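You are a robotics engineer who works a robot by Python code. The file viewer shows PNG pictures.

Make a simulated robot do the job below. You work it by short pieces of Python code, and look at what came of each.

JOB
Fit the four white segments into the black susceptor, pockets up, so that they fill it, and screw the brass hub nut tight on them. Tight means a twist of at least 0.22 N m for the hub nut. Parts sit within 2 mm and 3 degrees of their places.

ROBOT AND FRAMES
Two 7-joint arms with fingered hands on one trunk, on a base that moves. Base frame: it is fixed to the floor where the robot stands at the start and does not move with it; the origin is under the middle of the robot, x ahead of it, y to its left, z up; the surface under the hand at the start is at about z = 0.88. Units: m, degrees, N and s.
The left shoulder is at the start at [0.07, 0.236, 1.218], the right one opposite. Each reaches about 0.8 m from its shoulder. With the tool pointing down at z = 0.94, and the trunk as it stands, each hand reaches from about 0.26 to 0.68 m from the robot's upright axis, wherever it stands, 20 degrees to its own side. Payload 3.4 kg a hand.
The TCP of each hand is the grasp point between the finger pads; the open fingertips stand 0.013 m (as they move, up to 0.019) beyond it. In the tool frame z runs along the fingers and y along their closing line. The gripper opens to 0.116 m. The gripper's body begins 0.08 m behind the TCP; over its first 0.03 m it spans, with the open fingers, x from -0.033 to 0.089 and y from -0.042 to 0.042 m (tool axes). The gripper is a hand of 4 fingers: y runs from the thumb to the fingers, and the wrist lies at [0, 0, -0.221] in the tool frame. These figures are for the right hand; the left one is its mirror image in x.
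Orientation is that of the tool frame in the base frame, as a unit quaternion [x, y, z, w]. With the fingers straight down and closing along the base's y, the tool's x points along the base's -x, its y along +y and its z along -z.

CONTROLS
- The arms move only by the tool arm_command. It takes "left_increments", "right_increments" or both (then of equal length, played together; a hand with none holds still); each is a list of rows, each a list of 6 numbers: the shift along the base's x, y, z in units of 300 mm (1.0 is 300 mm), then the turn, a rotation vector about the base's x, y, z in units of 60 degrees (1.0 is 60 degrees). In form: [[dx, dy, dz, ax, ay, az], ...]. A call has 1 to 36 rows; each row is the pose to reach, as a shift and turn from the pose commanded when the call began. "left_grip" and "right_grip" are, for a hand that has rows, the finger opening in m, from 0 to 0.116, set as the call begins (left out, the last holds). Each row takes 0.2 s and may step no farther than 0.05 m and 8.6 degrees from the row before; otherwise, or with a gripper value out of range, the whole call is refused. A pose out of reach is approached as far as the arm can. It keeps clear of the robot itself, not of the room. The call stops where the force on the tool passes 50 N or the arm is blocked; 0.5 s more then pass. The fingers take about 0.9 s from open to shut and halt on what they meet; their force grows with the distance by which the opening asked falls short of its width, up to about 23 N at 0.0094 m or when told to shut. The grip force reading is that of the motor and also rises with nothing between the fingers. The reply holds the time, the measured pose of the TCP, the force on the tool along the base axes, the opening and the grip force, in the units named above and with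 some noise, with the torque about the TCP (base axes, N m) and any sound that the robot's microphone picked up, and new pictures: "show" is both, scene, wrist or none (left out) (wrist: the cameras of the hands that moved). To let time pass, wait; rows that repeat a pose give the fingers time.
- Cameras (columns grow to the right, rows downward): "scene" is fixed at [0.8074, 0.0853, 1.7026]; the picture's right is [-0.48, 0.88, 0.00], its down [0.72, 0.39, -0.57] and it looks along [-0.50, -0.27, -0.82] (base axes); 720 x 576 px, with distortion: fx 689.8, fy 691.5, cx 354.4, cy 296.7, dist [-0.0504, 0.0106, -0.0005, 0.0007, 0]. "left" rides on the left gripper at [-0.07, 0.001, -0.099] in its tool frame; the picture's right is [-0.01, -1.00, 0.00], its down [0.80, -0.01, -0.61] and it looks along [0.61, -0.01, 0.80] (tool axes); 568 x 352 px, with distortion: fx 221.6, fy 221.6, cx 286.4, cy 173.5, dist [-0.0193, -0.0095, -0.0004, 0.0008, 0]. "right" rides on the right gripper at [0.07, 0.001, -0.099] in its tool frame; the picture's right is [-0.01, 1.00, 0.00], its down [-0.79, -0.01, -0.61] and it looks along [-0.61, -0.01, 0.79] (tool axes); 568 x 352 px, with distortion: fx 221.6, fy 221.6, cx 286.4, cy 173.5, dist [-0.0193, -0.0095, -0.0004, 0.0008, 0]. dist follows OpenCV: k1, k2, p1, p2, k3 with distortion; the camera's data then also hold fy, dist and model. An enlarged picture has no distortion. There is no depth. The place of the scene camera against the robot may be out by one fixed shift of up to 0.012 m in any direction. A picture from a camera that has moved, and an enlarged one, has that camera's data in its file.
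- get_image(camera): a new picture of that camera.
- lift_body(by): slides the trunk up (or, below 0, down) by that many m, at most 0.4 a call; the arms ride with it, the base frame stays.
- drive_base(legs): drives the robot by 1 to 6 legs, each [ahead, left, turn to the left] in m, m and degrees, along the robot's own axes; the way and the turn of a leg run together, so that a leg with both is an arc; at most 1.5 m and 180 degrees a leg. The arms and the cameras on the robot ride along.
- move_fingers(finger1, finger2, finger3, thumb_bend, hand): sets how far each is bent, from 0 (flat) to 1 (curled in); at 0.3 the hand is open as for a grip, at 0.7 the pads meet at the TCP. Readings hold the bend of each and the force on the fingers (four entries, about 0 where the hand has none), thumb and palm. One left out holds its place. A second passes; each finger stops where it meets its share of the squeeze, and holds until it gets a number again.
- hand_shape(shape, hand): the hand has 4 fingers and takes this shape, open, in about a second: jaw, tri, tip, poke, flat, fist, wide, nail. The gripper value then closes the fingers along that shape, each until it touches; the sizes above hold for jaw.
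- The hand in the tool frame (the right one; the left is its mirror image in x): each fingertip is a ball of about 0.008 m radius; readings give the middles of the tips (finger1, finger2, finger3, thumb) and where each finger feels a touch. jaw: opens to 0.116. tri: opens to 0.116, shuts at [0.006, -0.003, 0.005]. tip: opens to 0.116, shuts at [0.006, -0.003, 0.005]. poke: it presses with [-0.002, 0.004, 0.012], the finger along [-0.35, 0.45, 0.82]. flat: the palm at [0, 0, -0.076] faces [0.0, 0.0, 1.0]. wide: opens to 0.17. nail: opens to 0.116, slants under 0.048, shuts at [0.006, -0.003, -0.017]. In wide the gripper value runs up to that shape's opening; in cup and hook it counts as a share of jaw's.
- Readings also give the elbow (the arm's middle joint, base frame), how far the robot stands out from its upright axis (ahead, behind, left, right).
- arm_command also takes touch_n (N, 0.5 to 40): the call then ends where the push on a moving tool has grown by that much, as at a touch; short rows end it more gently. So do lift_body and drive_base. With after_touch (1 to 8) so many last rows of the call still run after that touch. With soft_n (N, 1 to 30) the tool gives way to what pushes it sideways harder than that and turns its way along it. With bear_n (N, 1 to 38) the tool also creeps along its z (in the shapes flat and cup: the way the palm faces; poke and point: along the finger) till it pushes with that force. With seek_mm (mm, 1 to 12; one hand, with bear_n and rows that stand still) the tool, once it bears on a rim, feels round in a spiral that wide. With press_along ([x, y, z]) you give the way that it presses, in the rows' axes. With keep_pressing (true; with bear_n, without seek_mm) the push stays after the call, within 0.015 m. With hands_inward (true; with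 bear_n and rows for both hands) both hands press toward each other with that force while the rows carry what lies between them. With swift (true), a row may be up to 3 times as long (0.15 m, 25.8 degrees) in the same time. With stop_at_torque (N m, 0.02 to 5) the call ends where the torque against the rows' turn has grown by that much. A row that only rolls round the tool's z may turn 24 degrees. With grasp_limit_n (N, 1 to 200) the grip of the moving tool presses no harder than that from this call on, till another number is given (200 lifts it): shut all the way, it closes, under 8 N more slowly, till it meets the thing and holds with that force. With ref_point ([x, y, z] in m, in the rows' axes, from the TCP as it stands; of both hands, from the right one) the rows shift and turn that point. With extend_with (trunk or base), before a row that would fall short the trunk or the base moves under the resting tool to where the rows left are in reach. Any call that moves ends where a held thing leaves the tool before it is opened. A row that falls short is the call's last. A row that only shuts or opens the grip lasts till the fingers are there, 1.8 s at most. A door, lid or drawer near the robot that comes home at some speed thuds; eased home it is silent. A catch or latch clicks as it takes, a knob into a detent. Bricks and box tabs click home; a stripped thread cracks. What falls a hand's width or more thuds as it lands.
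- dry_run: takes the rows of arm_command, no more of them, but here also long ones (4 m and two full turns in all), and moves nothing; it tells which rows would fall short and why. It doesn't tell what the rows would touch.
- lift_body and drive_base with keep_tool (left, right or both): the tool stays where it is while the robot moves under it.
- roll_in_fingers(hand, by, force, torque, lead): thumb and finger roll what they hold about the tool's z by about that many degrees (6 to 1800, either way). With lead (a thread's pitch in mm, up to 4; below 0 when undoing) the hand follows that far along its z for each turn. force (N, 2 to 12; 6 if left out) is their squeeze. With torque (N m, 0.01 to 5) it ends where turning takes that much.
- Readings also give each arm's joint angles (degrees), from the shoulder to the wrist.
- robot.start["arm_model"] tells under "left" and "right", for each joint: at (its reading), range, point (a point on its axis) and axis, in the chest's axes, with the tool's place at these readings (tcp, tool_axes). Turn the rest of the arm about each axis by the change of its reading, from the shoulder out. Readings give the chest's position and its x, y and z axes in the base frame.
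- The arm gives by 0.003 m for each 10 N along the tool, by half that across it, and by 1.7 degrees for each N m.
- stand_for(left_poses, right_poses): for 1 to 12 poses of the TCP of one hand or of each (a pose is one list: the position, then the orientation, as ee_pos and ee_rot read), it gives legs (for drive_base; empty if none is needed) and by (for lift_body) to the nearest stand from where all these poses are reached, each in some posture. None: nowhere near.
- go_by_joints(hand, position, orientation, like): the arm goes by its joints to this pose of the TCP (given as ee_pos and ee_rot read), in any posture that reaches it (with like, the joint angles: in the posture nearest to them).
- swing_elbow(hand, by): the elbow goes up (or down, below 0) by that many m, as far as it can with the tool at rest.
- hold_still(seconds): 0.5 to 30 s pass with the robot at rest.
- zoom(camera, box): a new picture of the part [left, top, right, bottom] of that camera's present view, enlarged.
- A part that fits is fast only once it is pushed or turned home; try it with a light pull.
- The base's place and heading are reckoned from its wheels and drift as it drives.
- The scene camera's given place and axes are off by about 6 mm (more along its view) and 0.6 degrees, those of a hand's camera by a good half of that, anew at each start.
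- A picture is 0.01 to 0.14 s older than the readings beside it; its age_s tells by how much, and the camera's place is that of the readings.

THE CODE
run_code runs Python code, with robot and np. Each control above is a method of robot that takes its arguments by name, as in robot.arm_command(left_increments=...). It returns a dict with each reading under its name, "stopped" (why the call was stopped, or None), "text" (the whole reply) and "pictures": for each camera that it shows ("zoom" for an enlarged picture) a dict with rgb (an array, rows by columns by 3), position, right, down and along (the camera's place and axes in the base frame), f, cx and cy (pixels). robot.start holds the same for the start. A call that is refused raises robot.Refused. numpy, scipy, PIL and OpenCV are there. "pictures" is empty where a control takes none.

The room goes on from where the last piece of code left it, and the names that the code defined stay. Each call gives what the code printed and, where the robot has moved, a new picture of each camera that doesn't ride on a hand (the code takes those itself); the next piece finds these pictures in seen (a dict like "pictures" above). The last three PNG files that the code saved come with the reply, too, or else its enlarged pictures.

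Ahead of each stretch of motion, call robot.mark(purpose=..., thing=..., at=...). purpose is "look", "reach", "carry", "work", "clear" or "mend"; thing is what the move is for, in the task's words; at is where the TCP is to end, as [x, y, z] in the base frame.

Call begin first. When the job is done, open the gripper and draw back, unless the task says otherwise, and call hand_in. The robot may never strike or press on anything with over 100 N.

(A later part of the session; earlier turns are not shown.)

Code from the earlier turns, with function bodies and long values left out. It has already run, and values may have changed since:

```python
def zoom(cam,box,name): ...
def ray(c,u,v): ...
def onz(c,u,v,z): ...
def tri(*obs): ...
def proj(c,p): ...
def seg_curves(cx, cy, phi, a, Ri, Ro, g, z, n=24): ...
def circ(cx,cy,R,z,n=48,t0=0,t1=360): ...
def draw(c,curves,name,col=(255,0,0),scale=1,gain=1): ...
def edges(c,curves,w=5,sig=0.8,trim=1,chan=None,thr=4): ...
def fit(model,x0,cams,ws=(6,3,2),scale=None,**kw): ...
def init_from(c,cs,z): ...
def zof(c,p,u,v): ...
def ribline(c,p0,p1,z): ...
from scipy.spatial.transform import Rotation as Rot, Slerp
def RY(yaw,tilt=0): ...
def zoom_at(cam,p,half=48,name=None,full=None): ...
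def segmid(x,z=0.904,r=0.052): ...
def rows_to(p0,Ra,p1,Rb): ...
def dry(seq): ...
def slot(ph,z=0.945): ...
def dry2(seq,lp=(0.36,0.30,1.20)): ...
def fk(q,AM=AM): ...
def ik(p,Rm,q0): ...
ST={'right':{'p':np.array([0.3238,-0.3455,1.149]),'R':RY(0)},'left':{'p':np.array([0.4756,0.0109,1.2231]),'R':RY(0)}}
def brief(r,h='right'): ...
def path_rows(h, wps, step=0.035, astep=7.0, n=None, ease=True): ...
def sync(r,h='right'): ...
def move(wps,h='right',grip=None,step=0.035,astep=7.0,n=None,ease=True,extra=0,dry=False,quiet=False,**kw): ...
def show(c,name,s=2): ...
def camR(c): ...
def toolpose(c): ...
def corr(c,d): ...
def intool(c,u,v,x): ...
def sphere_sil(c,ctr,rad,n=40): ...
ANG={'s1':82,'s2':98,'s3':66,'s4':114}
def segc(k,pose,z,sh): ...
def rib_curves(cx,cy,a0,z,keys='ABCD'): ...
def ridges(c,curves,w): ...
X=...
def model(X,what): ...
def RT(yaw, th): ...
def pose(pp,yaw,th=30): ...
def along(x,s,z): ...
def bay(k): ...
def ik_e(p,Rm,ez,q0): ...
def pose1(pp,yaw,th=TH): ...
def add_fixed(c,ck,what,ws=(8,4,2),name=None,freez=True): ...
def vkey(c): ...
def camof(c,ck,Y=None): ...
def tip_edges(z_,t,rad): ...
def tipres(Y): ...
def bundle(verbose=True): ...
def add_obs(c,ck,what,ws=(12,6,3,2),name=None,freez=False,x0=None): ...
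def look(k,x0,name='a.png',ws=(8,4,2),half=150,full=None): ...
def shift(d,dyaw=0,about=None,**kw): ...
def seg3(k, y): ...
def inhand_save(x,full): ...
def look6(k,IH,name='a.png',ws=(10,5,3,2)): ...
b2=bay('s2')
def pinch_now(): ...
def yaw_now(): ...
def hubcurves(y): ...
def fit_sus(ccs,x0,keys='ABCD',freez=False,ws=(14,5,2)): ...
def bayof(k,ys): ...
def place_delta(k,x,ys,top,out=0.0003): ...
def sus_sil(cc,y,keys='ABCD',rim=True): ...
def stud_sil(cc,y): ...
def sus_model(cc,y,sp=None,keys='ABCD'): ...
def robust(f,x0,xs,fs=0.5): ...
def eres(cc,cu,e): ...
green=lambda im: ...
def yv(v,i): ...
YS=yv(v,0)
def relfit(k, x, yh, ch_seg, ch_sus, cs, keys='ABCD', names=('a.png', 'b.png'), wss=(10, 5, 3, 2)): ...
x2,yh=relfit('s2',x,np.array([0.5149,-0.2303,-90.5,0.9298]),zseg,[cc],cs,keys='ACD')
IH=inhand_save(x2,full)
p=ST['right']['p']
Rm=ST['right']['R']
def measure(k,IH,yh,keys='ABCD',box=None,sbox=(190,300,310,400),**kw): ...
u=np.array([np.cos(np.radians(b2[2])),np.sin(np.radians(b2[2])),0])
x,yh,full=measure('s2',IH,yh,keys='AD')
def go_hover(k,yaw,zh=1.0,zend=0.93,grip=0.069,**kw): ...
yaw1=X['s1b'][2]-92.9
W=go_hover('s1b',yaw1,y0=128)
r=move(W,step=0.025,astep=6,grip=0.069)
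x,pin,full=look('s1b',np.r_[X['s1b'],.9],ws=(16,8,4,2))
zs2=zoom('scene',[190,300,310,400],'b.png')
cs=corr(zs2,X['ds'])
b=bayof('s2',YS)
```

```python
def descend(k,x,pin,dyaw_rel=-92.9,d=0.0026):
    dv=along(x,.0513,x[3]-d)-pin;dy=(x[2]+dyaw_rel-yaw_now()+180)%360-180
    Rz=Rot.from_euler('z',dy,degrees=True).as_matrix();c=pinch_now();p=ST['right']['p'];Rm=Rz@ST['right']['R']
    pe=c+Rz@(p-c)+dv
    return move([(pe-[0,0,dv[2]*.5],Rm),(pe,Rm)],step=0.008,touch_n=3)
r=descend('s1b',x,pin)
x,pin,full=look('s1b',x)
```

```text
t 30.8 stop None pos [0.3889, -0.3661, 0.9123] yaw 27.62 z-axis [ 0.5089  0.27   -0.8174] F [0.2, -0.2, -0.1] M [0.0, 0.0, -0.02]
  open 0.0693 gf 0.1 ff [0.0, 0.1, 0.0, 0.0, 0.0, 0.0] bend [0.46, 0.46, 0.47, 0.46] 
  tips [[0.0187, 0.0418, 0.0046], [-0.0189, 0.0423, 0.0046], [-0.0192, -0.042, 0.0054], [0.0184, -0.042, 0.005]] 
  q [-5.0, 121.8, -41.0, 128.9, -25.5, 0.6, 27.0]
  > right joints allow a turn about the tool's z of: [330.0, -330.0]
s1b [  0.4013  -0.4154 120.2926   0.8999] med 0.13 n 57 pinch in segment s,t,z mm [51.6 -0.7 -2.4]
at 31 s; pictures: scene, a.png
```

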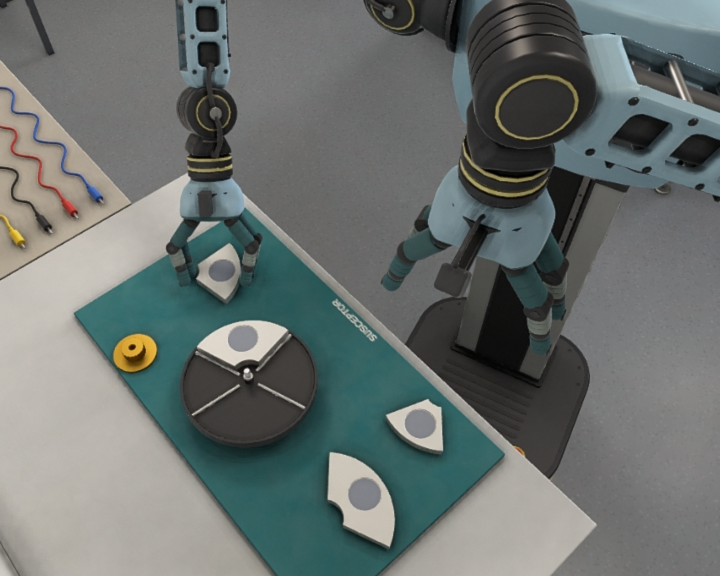

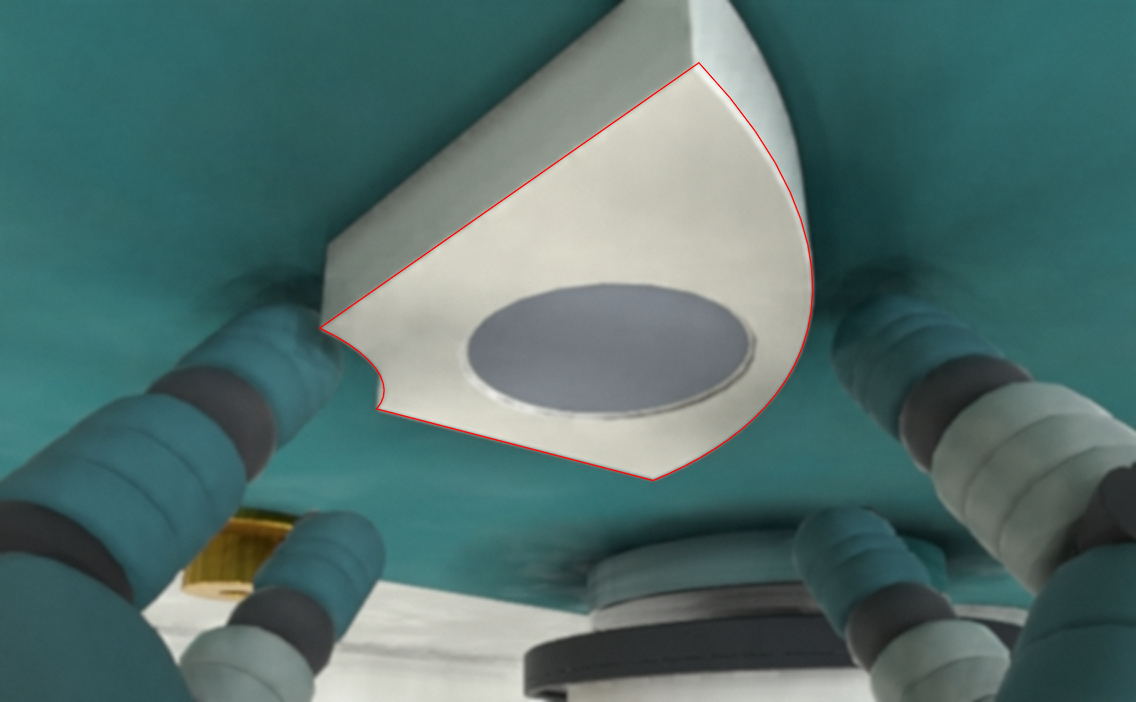

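```python
def carry_path(k,yaw_from,yaw_to,zh=0.995,zend=0.952,out=0.0015):
    a=pinch_now();b=along(bayof(k,YS),.0513+out,zend)
    return [pose1([a[0],a[1],a[2]+.04],yaw_from),pose1(np.r_[(a*.85+b*.15)[:2],zh-.01],yaw_from*.88+yaw_to*.12),pose1(np.r_[(a*.5+b*.5)[:2],zh+.005],(yaw_from+yaw_to)/2),pose1(np.r_[(a*.08+b*.92)[:2],zh],yaw_from*.06+yaw_to*.94),pose1(b+[0,0,.025],yaw_to),pose1(b,yaw_to)]
r=shift([0,0,0],n=1,grip=0.046,grasp_limit_n=10)
x,pin,full=look('s1b',x,name=None);IH=inhand_save(x,full)
yf=yaw_now();yt=yf+bayof('s1b',YS)[2]-x[2]
W=carry_path('s1b',yf,yt)
rows,_,_=path_rows('right',W,0.024,6);dr_=robot.dry_run(right_increments=rows)['text'];print(len(rows),dr_)
if dr_.startswith('every') and min(r['right_finger forces'][0],r['right_finger forces'][4])>3:
    robot.mark(purpose='carry',thing='white segment (82 degrees)',at=[float(v) for v in W[-1][0]-[0,0,.015]])
    r=move(W,step=0.024,astep=6)
    x,full=look6('s1b',IH,name='b.png');show(full,'a.png')
    zoom('scene',[190,300,330,420],'c.png')
```

```text
t 32.1 stop None pos [0.3888, -0.3662, 0.9122] yaw 27.47 z-axis [ 0.5113  0.268  -0.8165] F [-0.5, -0.9, 1.1] M [-0.01, -0.01, 0.0]
  open 0.0468 gf 2.4 ff [5.7, 0.0, 0.0, 0.0, 6.0, 0.0] bend [0.51, 0.61, 0.61, 0.52] 
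  tips [[0.0187, 0.0345, 0.0044], [-0.0191, 0.0224, 0.0029], [-0.0194, -0.0227, 0.0034], [0.0177, -0.0338, 0.0051]] 
  q [-5.1, 121.9, -41.0, 128.9, -25.5, 0.5, 27.0]
  > right_touch: [[0.0189, 0.0294, 0.005], -, -, [0.0188, -0.0288, 0.0033]]
  > right joints allow a turn about the tool's z of: [330.0, -330.0]
s1b [  0.4004  -0.4148 120.127    0.9001] med 0.12 n 52 pinch in segment s,t,z mm [50.5 -0.9 -2.6]
16 every row is in reach
right fingertips at the last pose, as now bent (base frame): [[0.459, -0.159, 0.952], [0.49, -0.151, 0.976], [0.517, -0.186, 0.976], [0.501, -0.213, 0.953]]
t 36.1 stop None pos [0.4899, -0.1807, 0.9681] yaw 37.59 z-axis [ 0.4543  0.3518 -0.8184] F [0.2, -0.1, -0.8] M [0.06, 0.01, 0.01]
  open 0.0488 gf 5.9 ff [4.6, 0.0, 0.0, 0.0, 4.7, 0.0] bend [0.51, 0.57, 0.58, 0.52] 
  tips [[0.0189, 0.0358, 0.0049], [-0.0184, 0.0256, 0.0037], [-0.0184, -0.0262, 0.0046], [0.0183, -0.0341, 0.004]] 
  q [-41.0, 137.7, 17.7, 123.6, -109.5, 13.9, 137.1]
  > right_touch: [[0.0186, 0.0301, 0.0048], -, -, [0.0195, -0.0278, 0.0032]]
  > right joints allow a turn about the tool's z of: [50.0, -330.0]
s1b expected [  0.5097  -0.2263 129.979    0.9549   0.       0.    ] 
   found [  0.5097  -0.2258 130.1787   0.9543  -1.3004   0.3584] med 0.21 n 49
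c.png (579, 720, 3) 3315.9 815.8 -15.9
at 36 s; pictures: scene, b.png, a.png, c.png
```

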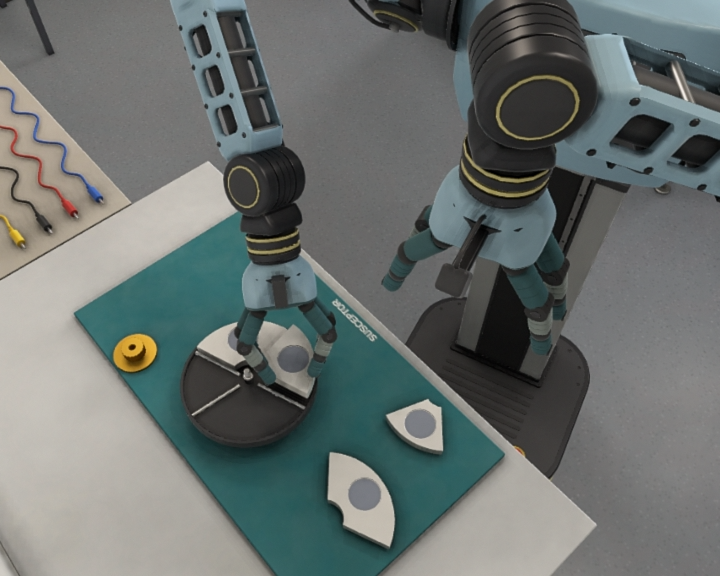

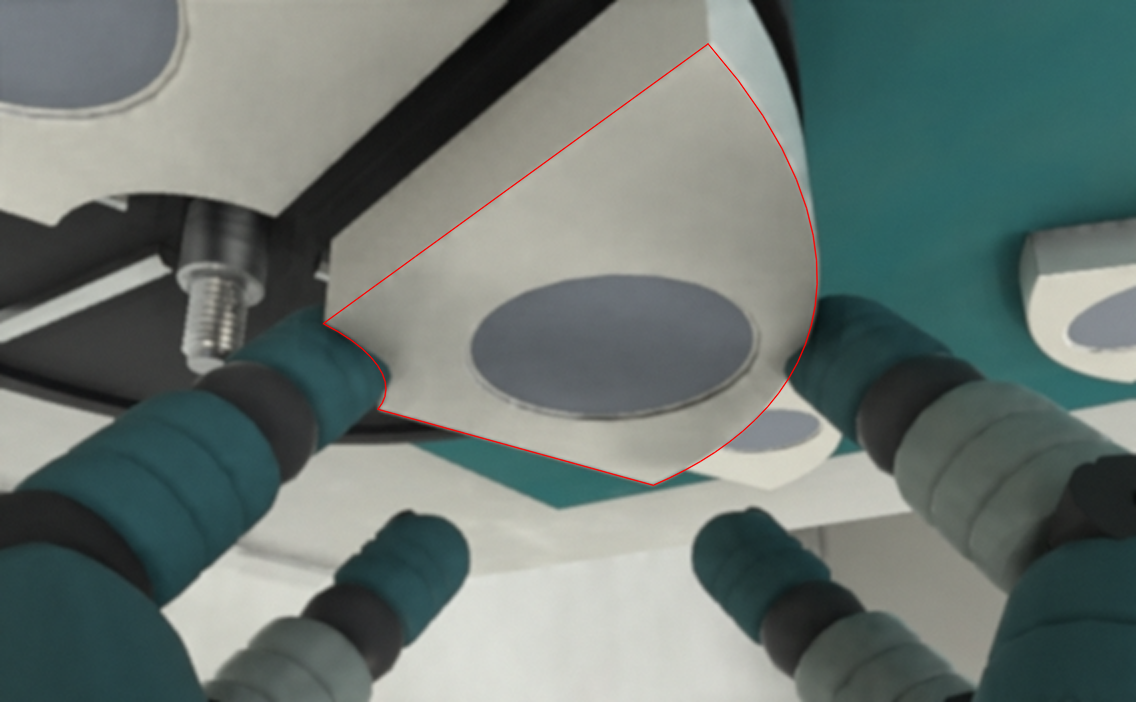

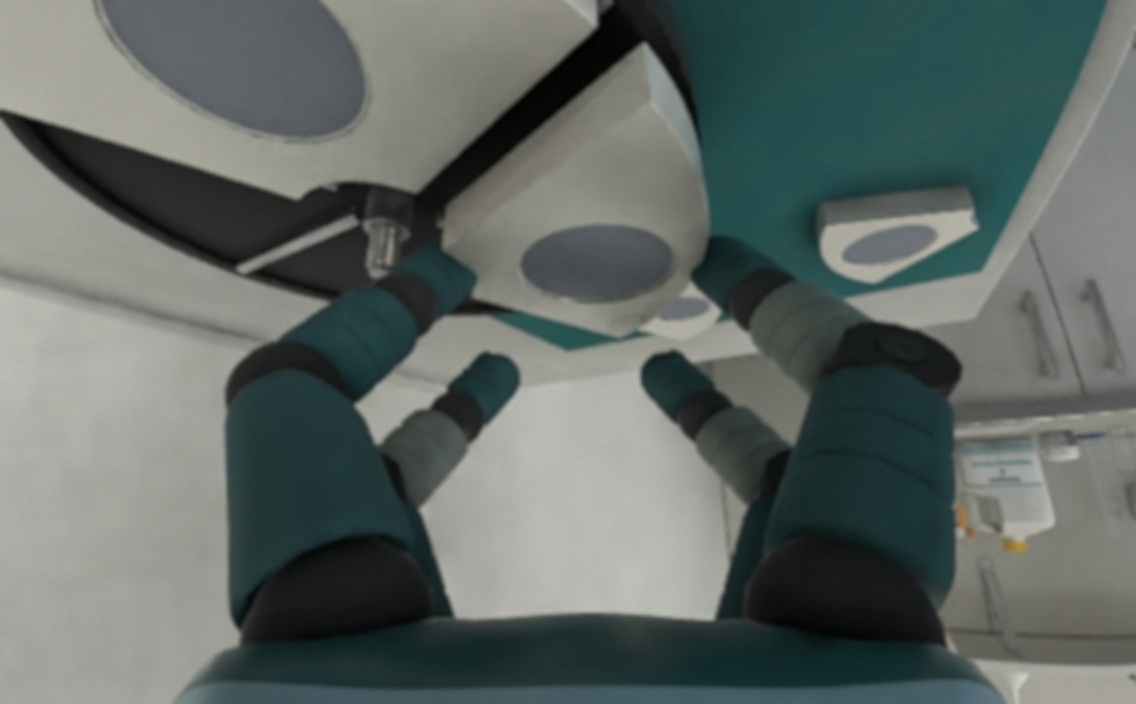

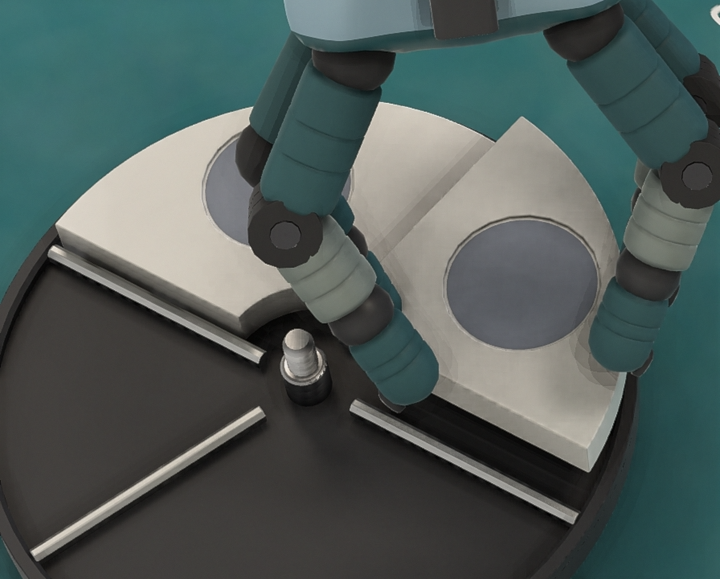

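```python
PLACED={'s2':np.array([-0.0006,0.0,-0.028])};ZT=0.009
def placed_curves(y):
    cu=[]
    for k,o in PLACED.items(): cu+=segc(k,bayof(k,y)+o,y[3]+ZT,X['sh'])
    return cu
def relfit(k,x,yh,ch_seg,ch_sus,cs,keys='ABCD',names=('a.png','b.png'),wss=(14,8,5,3,2)):
    x=np.array(x,float);v=np.r_[x,yh,YS[:3]]
    def to_scene(v):
        x,yh,ysn=v[:6],v[6:10],v[10:13];da=np.radians(ysn[2]-yh[2]);Rz=np.array([[np.cos(da),-np.sin(da)],[np.sin(da),np.cos(da)]])
        return np.r_[ysn[:2]+Rz@(x[:2]-yh[:2]),x[2]+np.degrees(da),x[3]-yh[3]+YS[3],x[4:]]
    def models(v):
        m=[(ch_seg,seg3(k,v[:6]))]+[(c,sus_model(c,v[6:10],keys=keys)+placed_curves(v[6:10])) for c in ch_sus]
        if cs is not None: m+=[(cs,seg3(k,to_scene(v))),(cs,sus_model(cs,np.r_[v[10:13],YS[3]])+placed_curves(np.r_[v[10:13],YS[3]]))]
        return m
    v0=v.copy();sg=np.r_[[.003,.003,2,.002,1,1],[.003,.003,.5,.001],[.0005,.0005,.2]]
    for w in wss:
        E=[edges(c,cu,w=(min(w,3) if i==0 or i==len(ch_sus)+2 else w),thr=3) for i,(c,cu) in enumerate(models(v))]
        s=robust(lambda v:np.concatenate([eres(c,cu,e) for (c,cu),e in zip(models(v),E)]+[(v-v0)/sg*.5]),v,sg,fs=max(.5,w/4));v=s.x
    m=models(v);print('seg',v[:6],'sus',v[6:10],'inliers',[(int((np.abs(eres(c,cu,e))<.7).sum()),len(e)) for (c,cu),e in zip(m,E)])
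    draw(ch_sus[0],m[0][1]+m[1][1]+stud_sil(ch_sus[0],v[6:10]),names[0],scale=2,gain=1.1)
    if cs is not None: draw(cs,m[-1][1]+m[-2][1],names[1],scale=2)
    return v[:6],v[6:10]
IH=inhand_save(x,full)
x,yh,full=measure('s1b',IH,YS+[-.001,0,0,0.001],keys='D',box=[0,0,300,186],sbox=(190,305,330,425))
```

```text
s1b expected [  0.5097  -0.2258 130.1787   0.9543   0.       0.    ] 
   found [  0.5093  -0.2257 129.9184   0.9541  -1.619    0.9703] med 0.14 n 49
seg [  0.51    -0.2256 129.9427   0.9539  -1.5161   0.4799] sus [  0.5151  -0.2267 -90.7992   0.9299] inliers [(40, 48), (106, 122), (37, 42), (154, 176)]
offset out 4.1  side 2.9  top over rim 24.1  yaw -0.26
at 36 s; pictures: a.png, b.png
```

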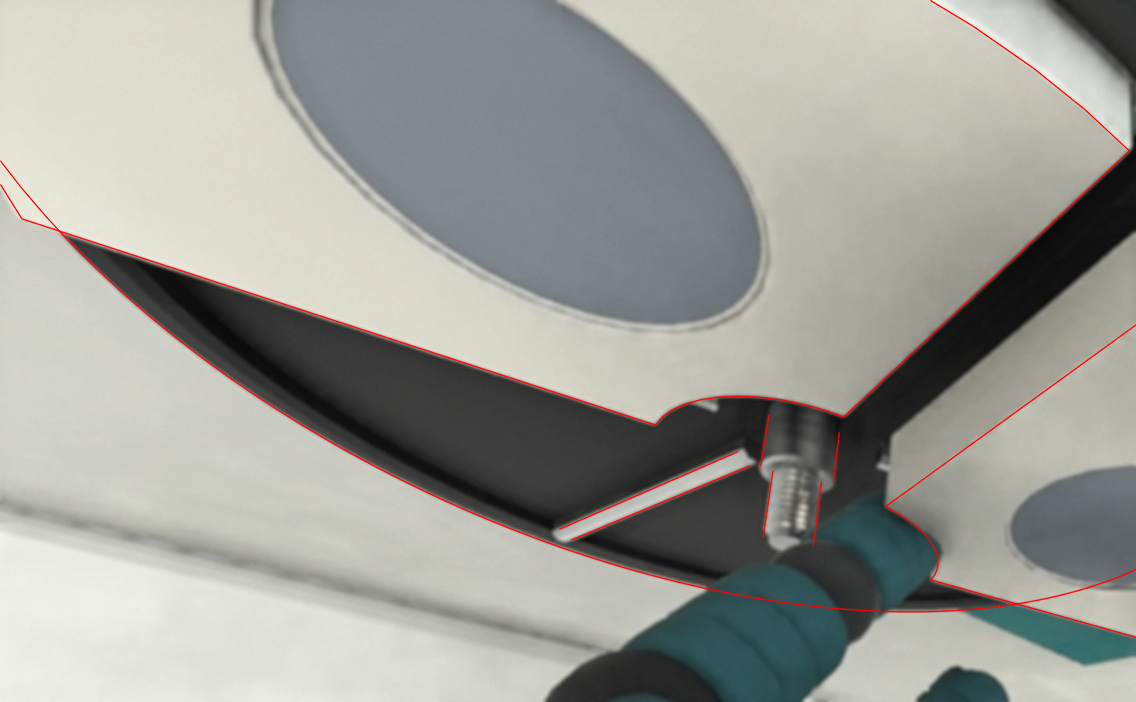

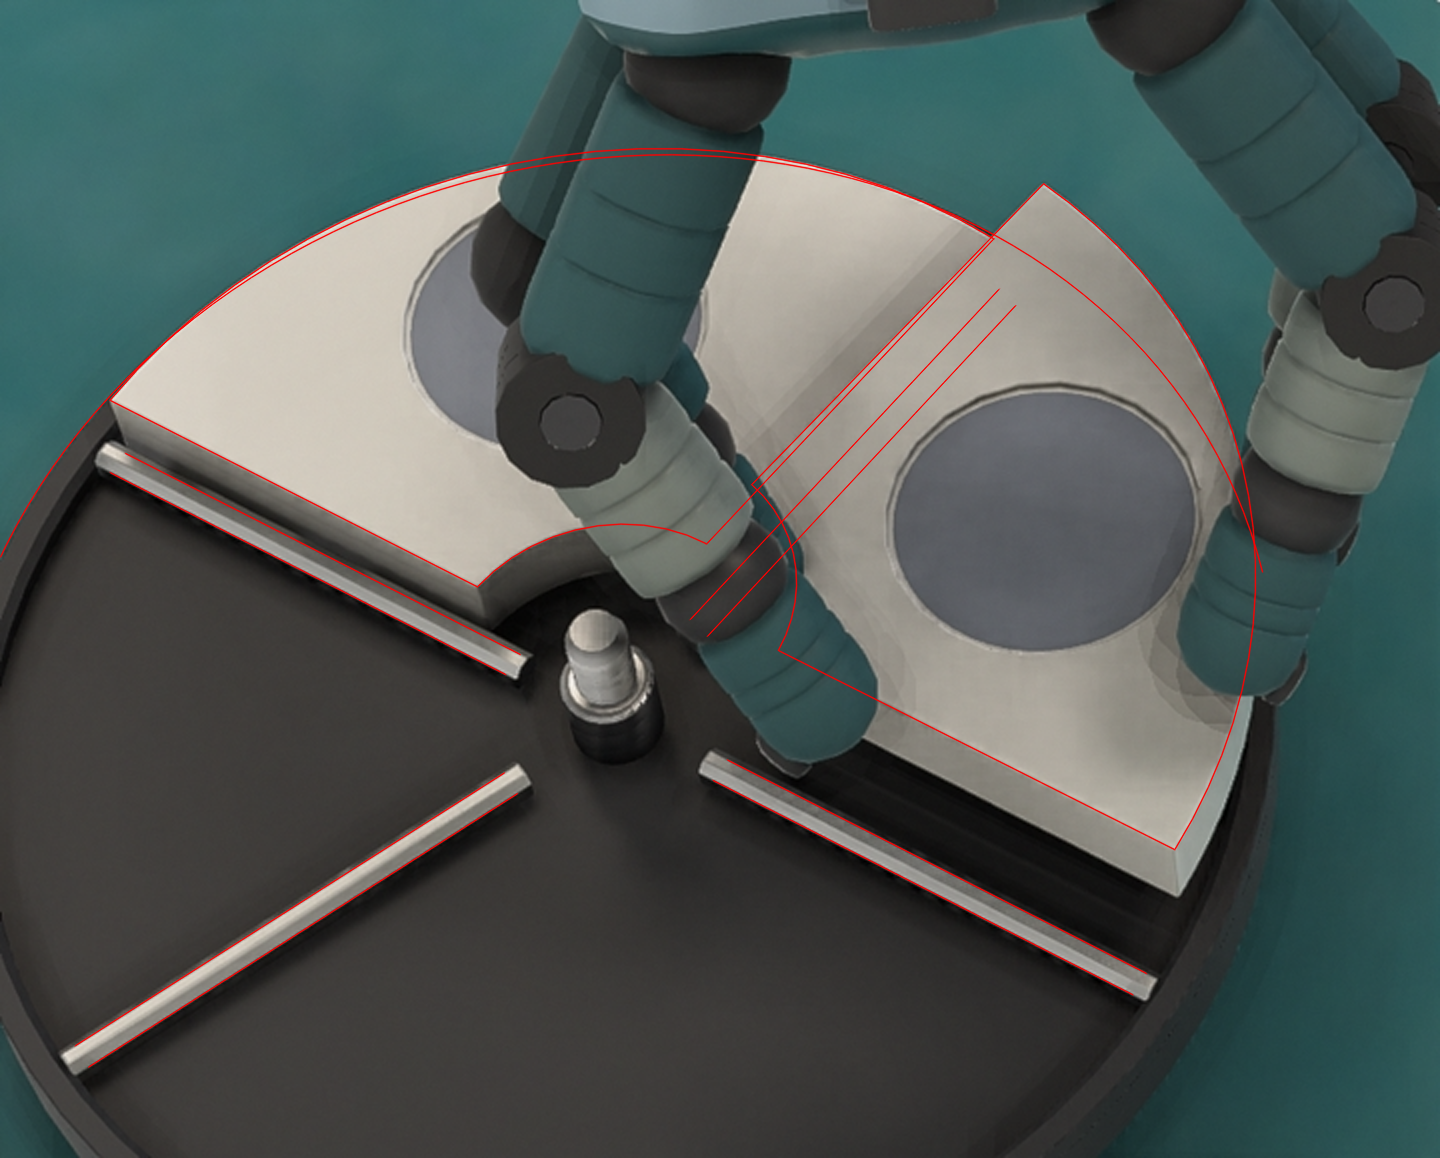

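```python
def set_down(k,x,yh,top=0.0093,out=0.0005,level=True,**kw):
    d,dy=place_delta(k,x,yh,yh[3]+top,out);ph=np.radians(x[2])
    rv=np.radians(x[4])*np.array([np.cos(ph),np.sin(ph),0])+np.radians(x[5])*0.5*np.array([-np.sin(ph),np.cos(ph),0])
    Rc=Rot.from_euler('z',dy,degrees=True).as_matrix()@Rot.from_rotvec(-rv*level).as_matrix()
    p=ST['right']['p'];c=pinch_now()+[0,0,.0025];Rm=Rc@ST['right']['R'];pe=c+Rc@(p-c)+d
    return move([(pe-[0,0,d[2]*.65],Rm),(pe,Rm)],step=0.0028,ease=False,touch_n=2.5,**kw)
IH=inhand_save(x,full)
r=set_down('s1b',x,yh)
x,yh,full=measure('s1b',IH,yh,keys='D',box=[0,20,300,206],sbox=(190,305,330,425))
```

```text
delta mm [  4.6  -0.9 -14.8] dyaw 0.26
(resynced position)
t 38.3 stop stopped in row 7 (right hand): the force on the tool changed by as much as was asked; the commanded pose now lies on the row's line, as far along as the tool got pos [0.4956, -0.1799, 0.9549] yaw 38.05 z-axis [ 0.4298  0.3459 -0.834 ] F [-1.2, 0.3, -1.1] M [0.01, -0.01, 0.0]
  open 0.0489 gf 3.8 ff [5.0, 0.1, 0.0, 0.0, 4.7, 0.0] bend [0.51, 0.57, 0.58, 0.51] 
  tips [[0.0189, 0.0358, 0.0049], [-0.019, 0.0267, 0.004], [-0.0184, -0.0262, 0.0046], [0.0183, -0.0341, 0.004]] 
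  q [-46.7, 134.8, 22.8, 120.7, -103.8, 17.6, 128.3]
  > right_touch: [[0.0189, 0.0299, 0.0052], -, -, [0.0191, -0.0282, 0.0038]]
  > right joints allow a turn about the tool's z of: [50.0, -320.0]
  > stopped in row 7 (right hand): the force on the tool changed by as much as was asked; the commanded pose now lies on the row's line, as far along as the tool got
s1b expected [  0.5158  -0.2267 130.3745   0.9421   0.       0.    ] 
   found [  0.5149  -0.2275 130.0547   0.9426  -1.3378   0.5611] med 0.13 n 52
seg [  0.5152  -0.2275 130.149    0.9426  -1.2112   0.3315] sus [  0.5153  -0.2279 -90.8171   0.9318] inliers [(47, 53), (97, 115), (35, 43), (162, 199)]
offset out 0.4  side -0.2  top over rim 10.7  yaw -0.03
at 38 s; pictures: scene, a.png, b.png
```

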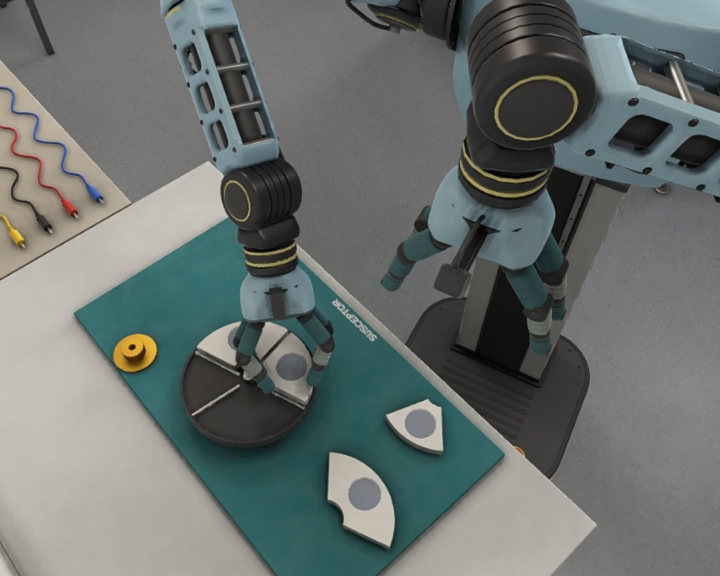

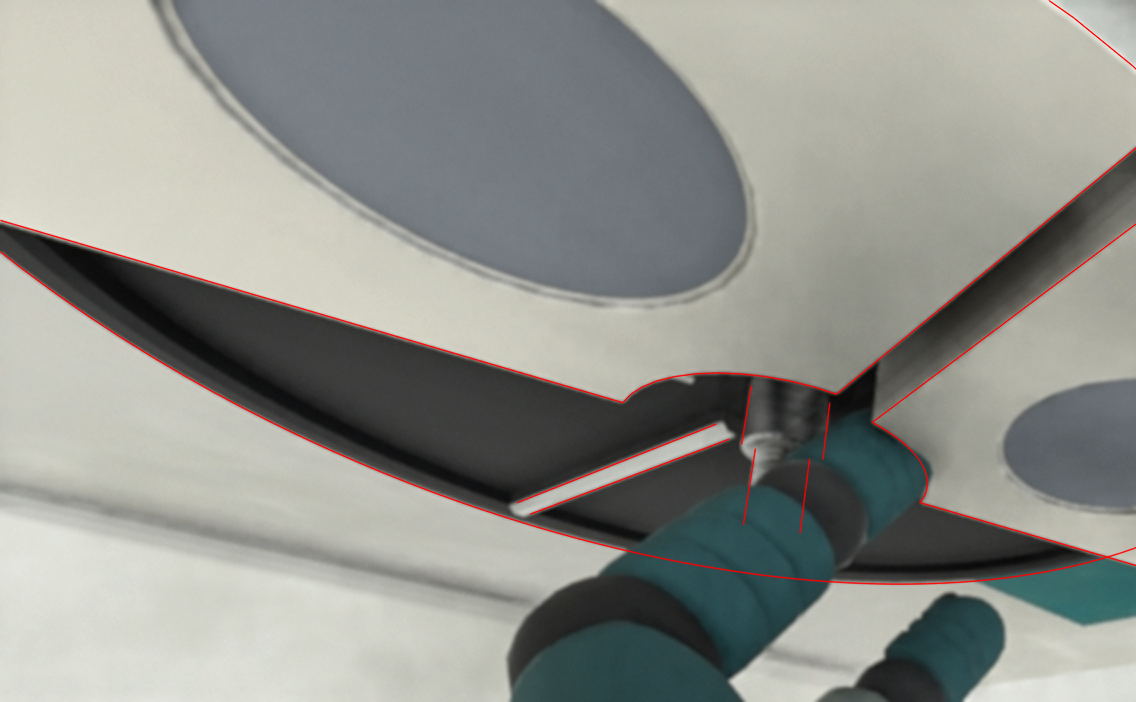

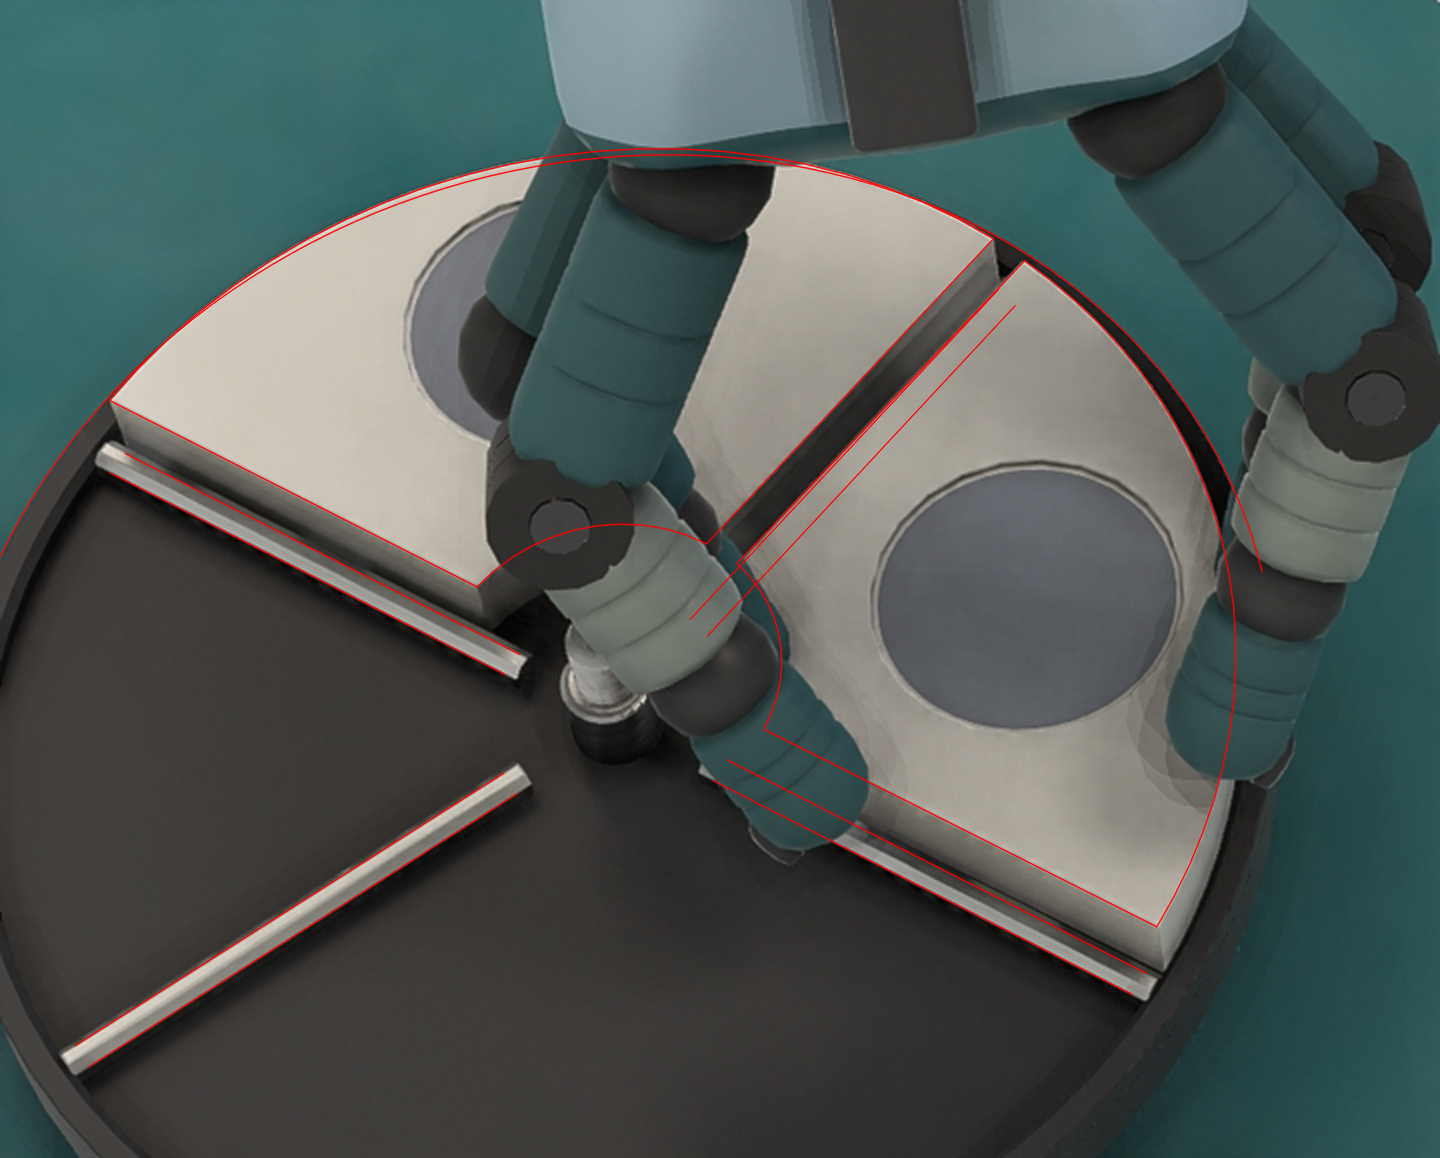

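```python
def release(k,yh,down=0.0012,grip=0.059):
    ph=np.radians(bayof(k,yh)[2]);u=np.array([np.cos(ph),np.sin(ph),0])
    if down>0: r=shift([0,0,-down],n=1,quiet=True);print('down',r['right_wrist_force'],r['right_finger forces'])
    robot.mark(purpose='clear',thing='white segment (%d degrees)'%ANG[k],at=[float(v) for v in ST['right']['p']+[0,0,.03]])
    r=shift(u*0.001,n=1,grip=grip)
    return u,r
u,r=release('s1b',yh)
if r['right_finger forces'][0]<1:
    r=shift(u*0.0005+[0,0,0.03],step=0.01,ease=False)
zs2=zoom('scene',[190,305,330,425],'b.png');cs=corr(zs2,X['ds'])
def seated(k,cs):
    b=bayof(k,YS);y,med,n=fit(lambda y:segc(k,y,YS[3]+ZT,X['sh']),b,[cs],ws=(8,4,2));print(k,'offset',y-b,med,n);return y-b
PLACED['s1b']=seated('s1b',cs)
```

```text
down [0.1, -0.3, -0.2] [5.5, 0.1, 0.0, 0.0, 5.9, 0.0]
t 40.6 stop None pos [0.4939, -0.1789, 0.9542] yaw 38.02 z-axis [ 0.4305  0.3442 -0.8344] F [0.3, 1.4, -0.3] M [-0.01, 0.02, -0.02]
  open 0.0555 gf 0.0 ff [0.0, 0.0, 0.0, 0.1, 1.9, 0.0] bend [0.49, 0.56, 0.56, 0.49] 
  tips [[0.0192, 0.0383, 0.0044], [-0.0187, 0.029, 0.0046], [-0.0187, -0.0293, 0.003], [0.0187, -0.0391, 0.006]] 
  q [-46.8, 134.6, 23.0, 121.0, -104.7, 18.0, 129.1]
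  > right_touch: [-, -, -, [0.019, -0.0464, 0.0063]]
  > right joints allow a turn about the tool's z of: [50.0, -320.0]
t 42.1 stop None pos [0.4943, -0.1781, 0.9841] yaw 38.02 z-axis [ 0.4305  0.3442 -0.8344] F [-0.6, -0.2, 0.2] M [-0.03, 0.02, 0.01]
  open 0.0591 gf 0.0 ff [0.0, 0.0, 0.0, 0.0, 0.0, 0.0] bend [0.49, 0.5, 0.5, 0.49] 
  tips [[0.0192, 0.0383, 0.0044], [-0.0194, 0.0374, 0.0048], [-0.0197, -0.036, 0.004], [0.0184, -0.0373, 0.0048]] 
  q [-43.0, 130.9, 25.4, 122.4, -94.7, 23.1, 119.2]
  > right joints allow a turn about the tool's z of: [50.0, -290.0]
b.png (579, 720, 3) 3315.9 815.8 -40.0
s1b offset [-0.0004  0.0004 -0.24  ] 0.24670892865935776 60
at 42 s; pictures: scene, b.png
```

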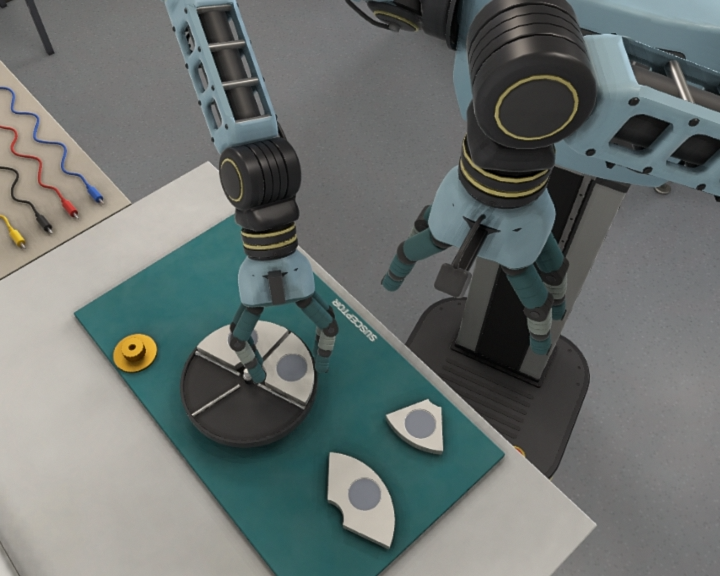

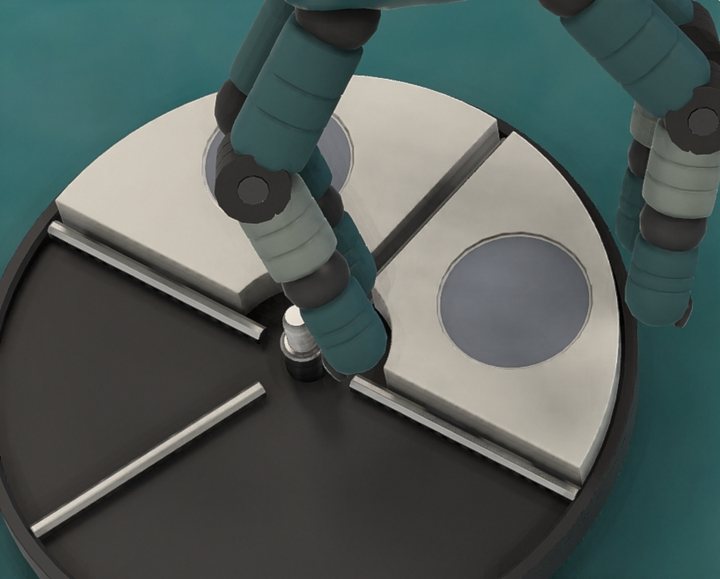

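```python
LP=np.array([0.33,0.33,1.18])
def dry_both(W,step=0.06,astep=14):
    rows,_,_=path_rows('right',W,step,astep,ease=False)
    if len(rows)>35: rows,_,_=path_rows('right',W,n=35,ease=False)
    rows=[[0]*6]+rows;lr=[list((LP-ST['left']['p'])/0.3)+[0,0,0]]*len(rows)
    print(len(rows),robot.dry_run(right_increments=rows,left_increments=lr)['text'].split('\n')[0])
def pp(x,z,yaw): return pose1(along(x,.0513,z),yaw)
y3=X['s3'][2]+90+2.9;y3b=bayof('s3',YS)[2]+92.9;y4=X['s4'][2]-92.9;y4b=bayof('s4',YS)[2]-92.9
print(y3,y3b,y4,y4b)
dry_both([pp(X['s3'],.99,y3),pp(X['s3'],.897,y3)])
dry_both([pp(X['s3'],.99,y3),pp(X['s3'],.897,y3),pp(X['s3'],.99,y3),pp(bayof('s3',YS),.99,y3b),pp(bayof('s3',YS),.936,y3b)])
dry_both([pp(X['s4'],.99,y4),pp(X['s4'],.897,y4)])
dry_both([pp(bayof('s4',YS),.99,y4b),pp(bayof('s4',YS),.936,y4b)])
qn=np.array(r['right_joint angles'])
for nm,xx,z_,yy in [('s3',X['s3'],.897,y3),('b3',bayof('s3',YS),.936,y3b),('s4',X['s4'],.897,y4),('b4',bayof('s4',YS),.936,y4b)]:
    for ez in (1.10,1.2):
        q,e,el=ik_e(*pp(xx,z_,yy),ez,np.array([70,30,-80,90,-100,60,130-yy]));print(nm,np.round(q),round(e,1),el)
```

```text
85.85695649103737 35.181790884892195 56.648364941103836 -60.61820911510782
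6 right hand would fall short: row 5, 6 (row 5: joint 1, 2 at its end (1 is at the shoulder); short by 0.01 m and 2.0 degrees; another posture of the arm reaches the last pose; with extend_with the robot looks for a place from which the rows are in reach)
14 right hand would fall short: row 6, 7, 8 (row 6: joint 1, 2 at its end (1 is at the shoulder); short by 0.056 m and 0.0 degrees; another posture of the arm reaches the last pose; with extend_with the robot looks for a place from which the rows are in reach)
6 right hand would fall short: row 4, 5, 6 (row 4: joint 1, 2 at its end (1 is at the shoulder); short by 0.018 m and 2.0 degrees; another posture of the arm reaches the last pose; with extend_with the robot looks for a place from which the rows are in reach)
9 right hand would fall short: row 5, 6, 7, 8, 9 (row 5: joint 1, 7 at its end (1 is at the shoulder); short by 0.01 m and 15.0 degrees; another posture of the arm reaches the last pose; with extend_with the robot looks for a place from which the rows are in reach)
s3 [ 58.  38. -73. 102. -99.  60.  60.] 0.0 [ 0.2722 -0.3819  1.1   ]
s3 [  88.   37. -110.  102.  -78.   38.   59.] 0.0 [ 0.3048 -0.3796  1.2   ]
b3 [  32.   59.  -34.  104. -111.   64.   84.] 0.0 [ 0.1731 -0.4629  1.1   ]
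b3 [ 83.  70. -97. 104. -96.  43.  90.] 0.0 [ 0.1902 -0.4835  1.2   ]
s4 [  60.   30.  -70.   85. -111.   56.   82.] 0.0 [ 0.2918 -0.3498  1.1   ]
s4 [  88.   30. -109.   85.  -88.   34.   87.] 0.0 [ 0.3204 -0.3502  1.2   ]
b4 [  60.   25.  -65.   86. -152.  111.  195.] 0.0 [ 0.3018 -0.3278  1.1   ]
b4 [  87.   28. -101.   86. -122.   96.  212.] 0.0 [ 0.3252 -0.3392  1.2   ]
at 42 s; pictures: scene
```

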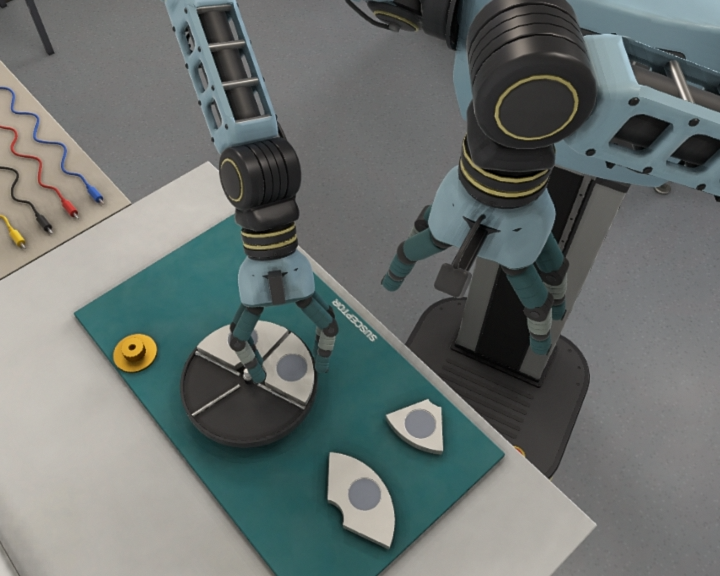

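```python
def sweep(q0,q1):
    for f in np.linspace(0,1,11):
        a,b,pts=fk(q0+f*(q1-q0))
        ext=[a+b@np.array(v) for v in [(.033,.05,.013),(-.033,.05,.013),(.033,-.05,.013),(-.033,-.05,.013),(.089,0,-.08)]]
        print('%.1f'%f,a,'low %.3f'%min(e[2] for e in ext),'zaxis',np.round(b[:,2],2),'elbow',np.round(pts[3],2),'wrist',np.round(pts[5],2))
q0,e,el=ik_e(ST['right']['p']+[0,0,.06],ST['right']['R'],r['right_elbow'][2]+.02,qn);print(q0,e)
for like in ([85,37,-105,102,102,-38,-121],[85,37,-105,102,-78,38,59]):
    q1,e,el=ik_e(*pp(X['s3'],1.02,y3),1.24,np.array(like,float));print(np.round(q1),e);sweep(q0,q1)
```

```text
[-33.3088 129.8478  26.3981 122.6033 -77.7311  29.7536 107.2395] 2.220446049250313e-13
[  96.   41.  -98.  107.  108.  -53. -115.] 1.27675647831893e-12
0.0 [ 0.4946 -0.1788  1.0437] low 1.015 zaxis [ 0.43  0.34 -0.83] elbow [ 0.19 -0.44  1.36] wrist [ 0.4  -0.25  1.23]
0.1 [ 0.5165 -0.2139  1.0926] low 1.055 zaxis [ 0.55  0.48 -0.68] elbow [ 0.15 -0.47  1.35] wrist [ 0.39 -0.32  1.24]
0.2 [ 0.5409 -0.2522  1.1427] low 1.100 zaxis [ 0.71  0.54 -0.45] elbow [ 0.11 -0.49  1.32] wrist [ 0.38 -0.37  1.24]
0.3 [ 0.5631 -0.295   1.1773] low 1.110 zaxis [ 0.85  0.48 -0.23] elbow [ 0.09 -0.5   1.28] wrist [ 0.38 -0.4   1.23]
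0.4 [ 0.5834 -0.3276  1.1836] low 1.105 zaxis [ 0.93  0.37 -0.1 ] elbow [ 0.09 -0.51  1.24] wrist [ 0.38 -0.41  1.21]
0.5 [ 0.6034 -0.3289  1.1624] low 1.085 zaxis [ 0.95  0.29 -0.1 ] elbow [ 0.11 -0.51  1.2 ] wrist [ 0.39 -0.39  1.19]
0.6 [ 0.6183 -0.2864  1.1275] low 1.061 zaxis [ 0.93  0.31 -0.21] elbow [ 0.14 -0.5   1.17] wrist [ 0.41 -0.36  1.17]
0.7 [ 0.6156 -0.207   1.0943] low 1.043 zaxis [ 0.82  0.43 -0.37] elbow [ 0.19 -0.48  1.16] wrist [ 0.43 -0.3   1.18]
0.8 [ 0.584  -0.1151  1.0691] low 1.029 zaxis [ 0.62  0.58 -0.53] elbow [ 0.23 -0.46  1.17] wrist [ 0.45 -0.24  1.19]
0.9 [ 0.5249 -0.0406  1.0498] low 1.016 zaxis [ 0.34  0.64 -0.69] elbow [ 0.27 -0.43  1.2 ] wrist [ 0.45 -0.18  1.2 ]
1.0 [ 0.4538 -0.0038  1.035 ] low 1.005 zaxis [ 0.04  0.57 -0.82] elbow [ 0.29 -0.39  1.24] wrist [ 0.44 -0.13  1.22]
[ 96.  41. -98. 107. -72.  53.  65.] 1.2836953722228372e-13
0.0 [ 0.4946 -0.1788  1.0437] low 1.015 zaxis [ 0.43  0.34 -0.83] elbow [ 0.19 -0.44  1.36] wrist [ 0.4  -0.25  1.23]
0.1 [ 0.5102 -0.2568  1.066 ] low 1.035 zaxis [ 0.53  0.28 -0.8 ] elbow [ 0.15 -0.47  1.35] wrist [ 0.39 -0.32  1.24]
0.2 [ 0.5105 -0.3085  1.0727] low 1.039 zaxis [ 0.58  0.28 -0.77] elbow [ 0.11 -0.49  1.32] wrist [ 0.38 -0.37  1.24]
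0.3 [ 0.5077 -0.3281  1.0656] low 1.028 zaxis [ 0.6   0.33 -0.73] elbow [ 0.09 -0.5   1.28] wrist [ 0.38 -0.4   1.23]
0.4 [ 0.5084 -0.3147  1.0526] low 1.010 zaxis [ 0.59  0.43 -0.69] elbow [ 0.09 -0.51  1.24] wrist [ 0.38 -0.41  1.21]
0.5 [ 0.5126 -0.2729  1.0425] low 0.996 zaxis [ 0.54  0.54 -0.64] elbow [ 0.11 -0.51  1.2 ] wrist [ 0.39 -0.39  1.19]
0.6 [ 0.5146 -0.2113  1.0401] low 0.992 zaxis [ 0.46  0.65 -0.6 ] elbow [ 0.14 -0.5   1.17] wrist [ 0.41 -0.36  1.17]
0.7 [ 0.5085 -0.1415  1.0439] low 0.996 zaxis [ 0.34  0.73 -0.59] elbow [ 0.19 -0.48  1.16] wrist [ 0.43 -0.3   1.18]
0.8 [ 0.4924 -0.0764  1.0478] low 1.004 zaxis [ 0.21  0.75 -0.63] elbow [ 0.23 -0.46  1.17] wrist [ 0.45 -0.24  1.19]
0.9 [ 0.4709 -0.0275  1.0455] low 1.007 zaxis [ 0.1   0.7  -0.71] elbow [ 0.27 -0.43  1.2 ] wrist [ 0.45 -0.18  1.2 ]
1.0 [ 0.4538 -0.0038  1.035 ] low 1.005 zaxis [ 0.04  0.57 -0.82] elbow [ 0.29 -0.39  1.24] wrist [ 0.44 -0.13  1.22]
at 42 s; pictures: none, as the robot has not moved
```

```python
LP=np.array([0.40,0.25,1.22])
robot.mark(purpose='reach',thing='white segment (66 degrees)',at=[float(v) for v in pp(X['s3'],.897,y3)[0]])
rr,p,Rm=path_rows('right',[(ST['right']['p']+[0,0,.06],ST['right']['R'])],n=8)
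lr,pl_,_=path_rows('left',[(LP,RY(0))],n=8)
r=robot.arm_command(right_increments=rr,left_increments=lr,right_grip=0.069);brief(r);brief(r,'left')
ST['right']['p']=p;ST['left']['p']=pl_
if r['stopped'] is None and r['left_ee_pos'][1]>0.23:
    p,Rm=pp(X['s3'],1.02,y3)
    r=robot.go_by_joints(hand='right',position=[float(v) for v in p],orientation=[float(v) for v in Rot.from_matrix(Rm).as_quat()],like=[90,39,-100,107,105,-50,-116])
    brief(r);ST['right']['p'],ST['right']['R']=p,Rm
    move([pp(X['s3'],.897,y3),pp(X['s3'],.99,y3),pp(bayof('s3',YS),.99,y3b),pp(bayof('s3',YS),.936,y3b)],dry=True)
```

```text
t 45.1 stop None pos [0.4939, -0.1778, 1.0441] yaw 38.02 z-axis [ 0.4305  0.3442 -0.8344] F [0.8, -0.7, 0.1] M [0.01, -0.01, -0.02]
  open 0.0694 gf 0.0 ff [0.0, 0.0, 0.1, 0.0, 0.1, 0.1] bend [0.46, 0.46, 0.46, 0.46] 
  tips [[0.0194, 0.0416, 0.0043], [-0.0179, 0.0416, 0.0048], [-0.0184, -0.0415, 0.0039], [0.0186, -0.0432, 0.0057]] 
  q [-34.6, 127.0, 28.8, 123.2, -80.2, 32.3, 107.9]
  > left joints allow a turn about the tool's z of: [130.0, -220.0]
  > right joints allow a turn about the tool's z of: [80.0, -280.0]
t 45.1 stop None pos [0.4002, 0.2497, 1.2201] yaw -0.00 z-axis [-0.002  0.002 -1.   ] F [-0.4, 0.6, 0.1] M [0.01, 0.05, -0.02]
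  open 0.116 gf 0.1 ff [0.1, 0.0, 0.1, 0.0, 0.0, 0.1] bend [0.3, 0.3, 0.3, 0.3] 
  tips [[-0.0194, 0.0662, 0.005], [0.0189, 0.0662, 0.0049], [0.0191, -0.0662, 0.0055], [-0.0196, -0.0659, 0.0051]] 
  q [124.9, 58.1, -90.5, 105.5, -63.1, 112.4, -37.3]
  > left joints allow a turn about the tool's z of: [130.0, -220.0]
  > right joints allow a turn about the tool's z of: [80.0, -280.0]
t 49.4 stop None pos [0.4536, -0.0036, 1.0359] yaw 85.85 z-axis [ 0.0446  0.5708 -0.8199] F [0.0, 0.3, 0.1] M [-0.02, 0.01, 0.0]
  open 0.0697 gf 0.1 ff [0.1, 0.1, 0.1, 0.0, 0.1, 0.1] bend [0.46, 0.46, 0.46, 0.46] 
  tips [[0.0191, 0.0427, 0.0051], [-0.0199, 0.0432, 0.0048], [-0.0184, -0.0415, 0.0039], [0.0186, -0.0432, 0.0057]] 
  q [95.8, 41.6, -96.6, 108.2, 106.8, -53.4, -114.6]
19 every row is in reach
at 49 s; pictures: scene
```

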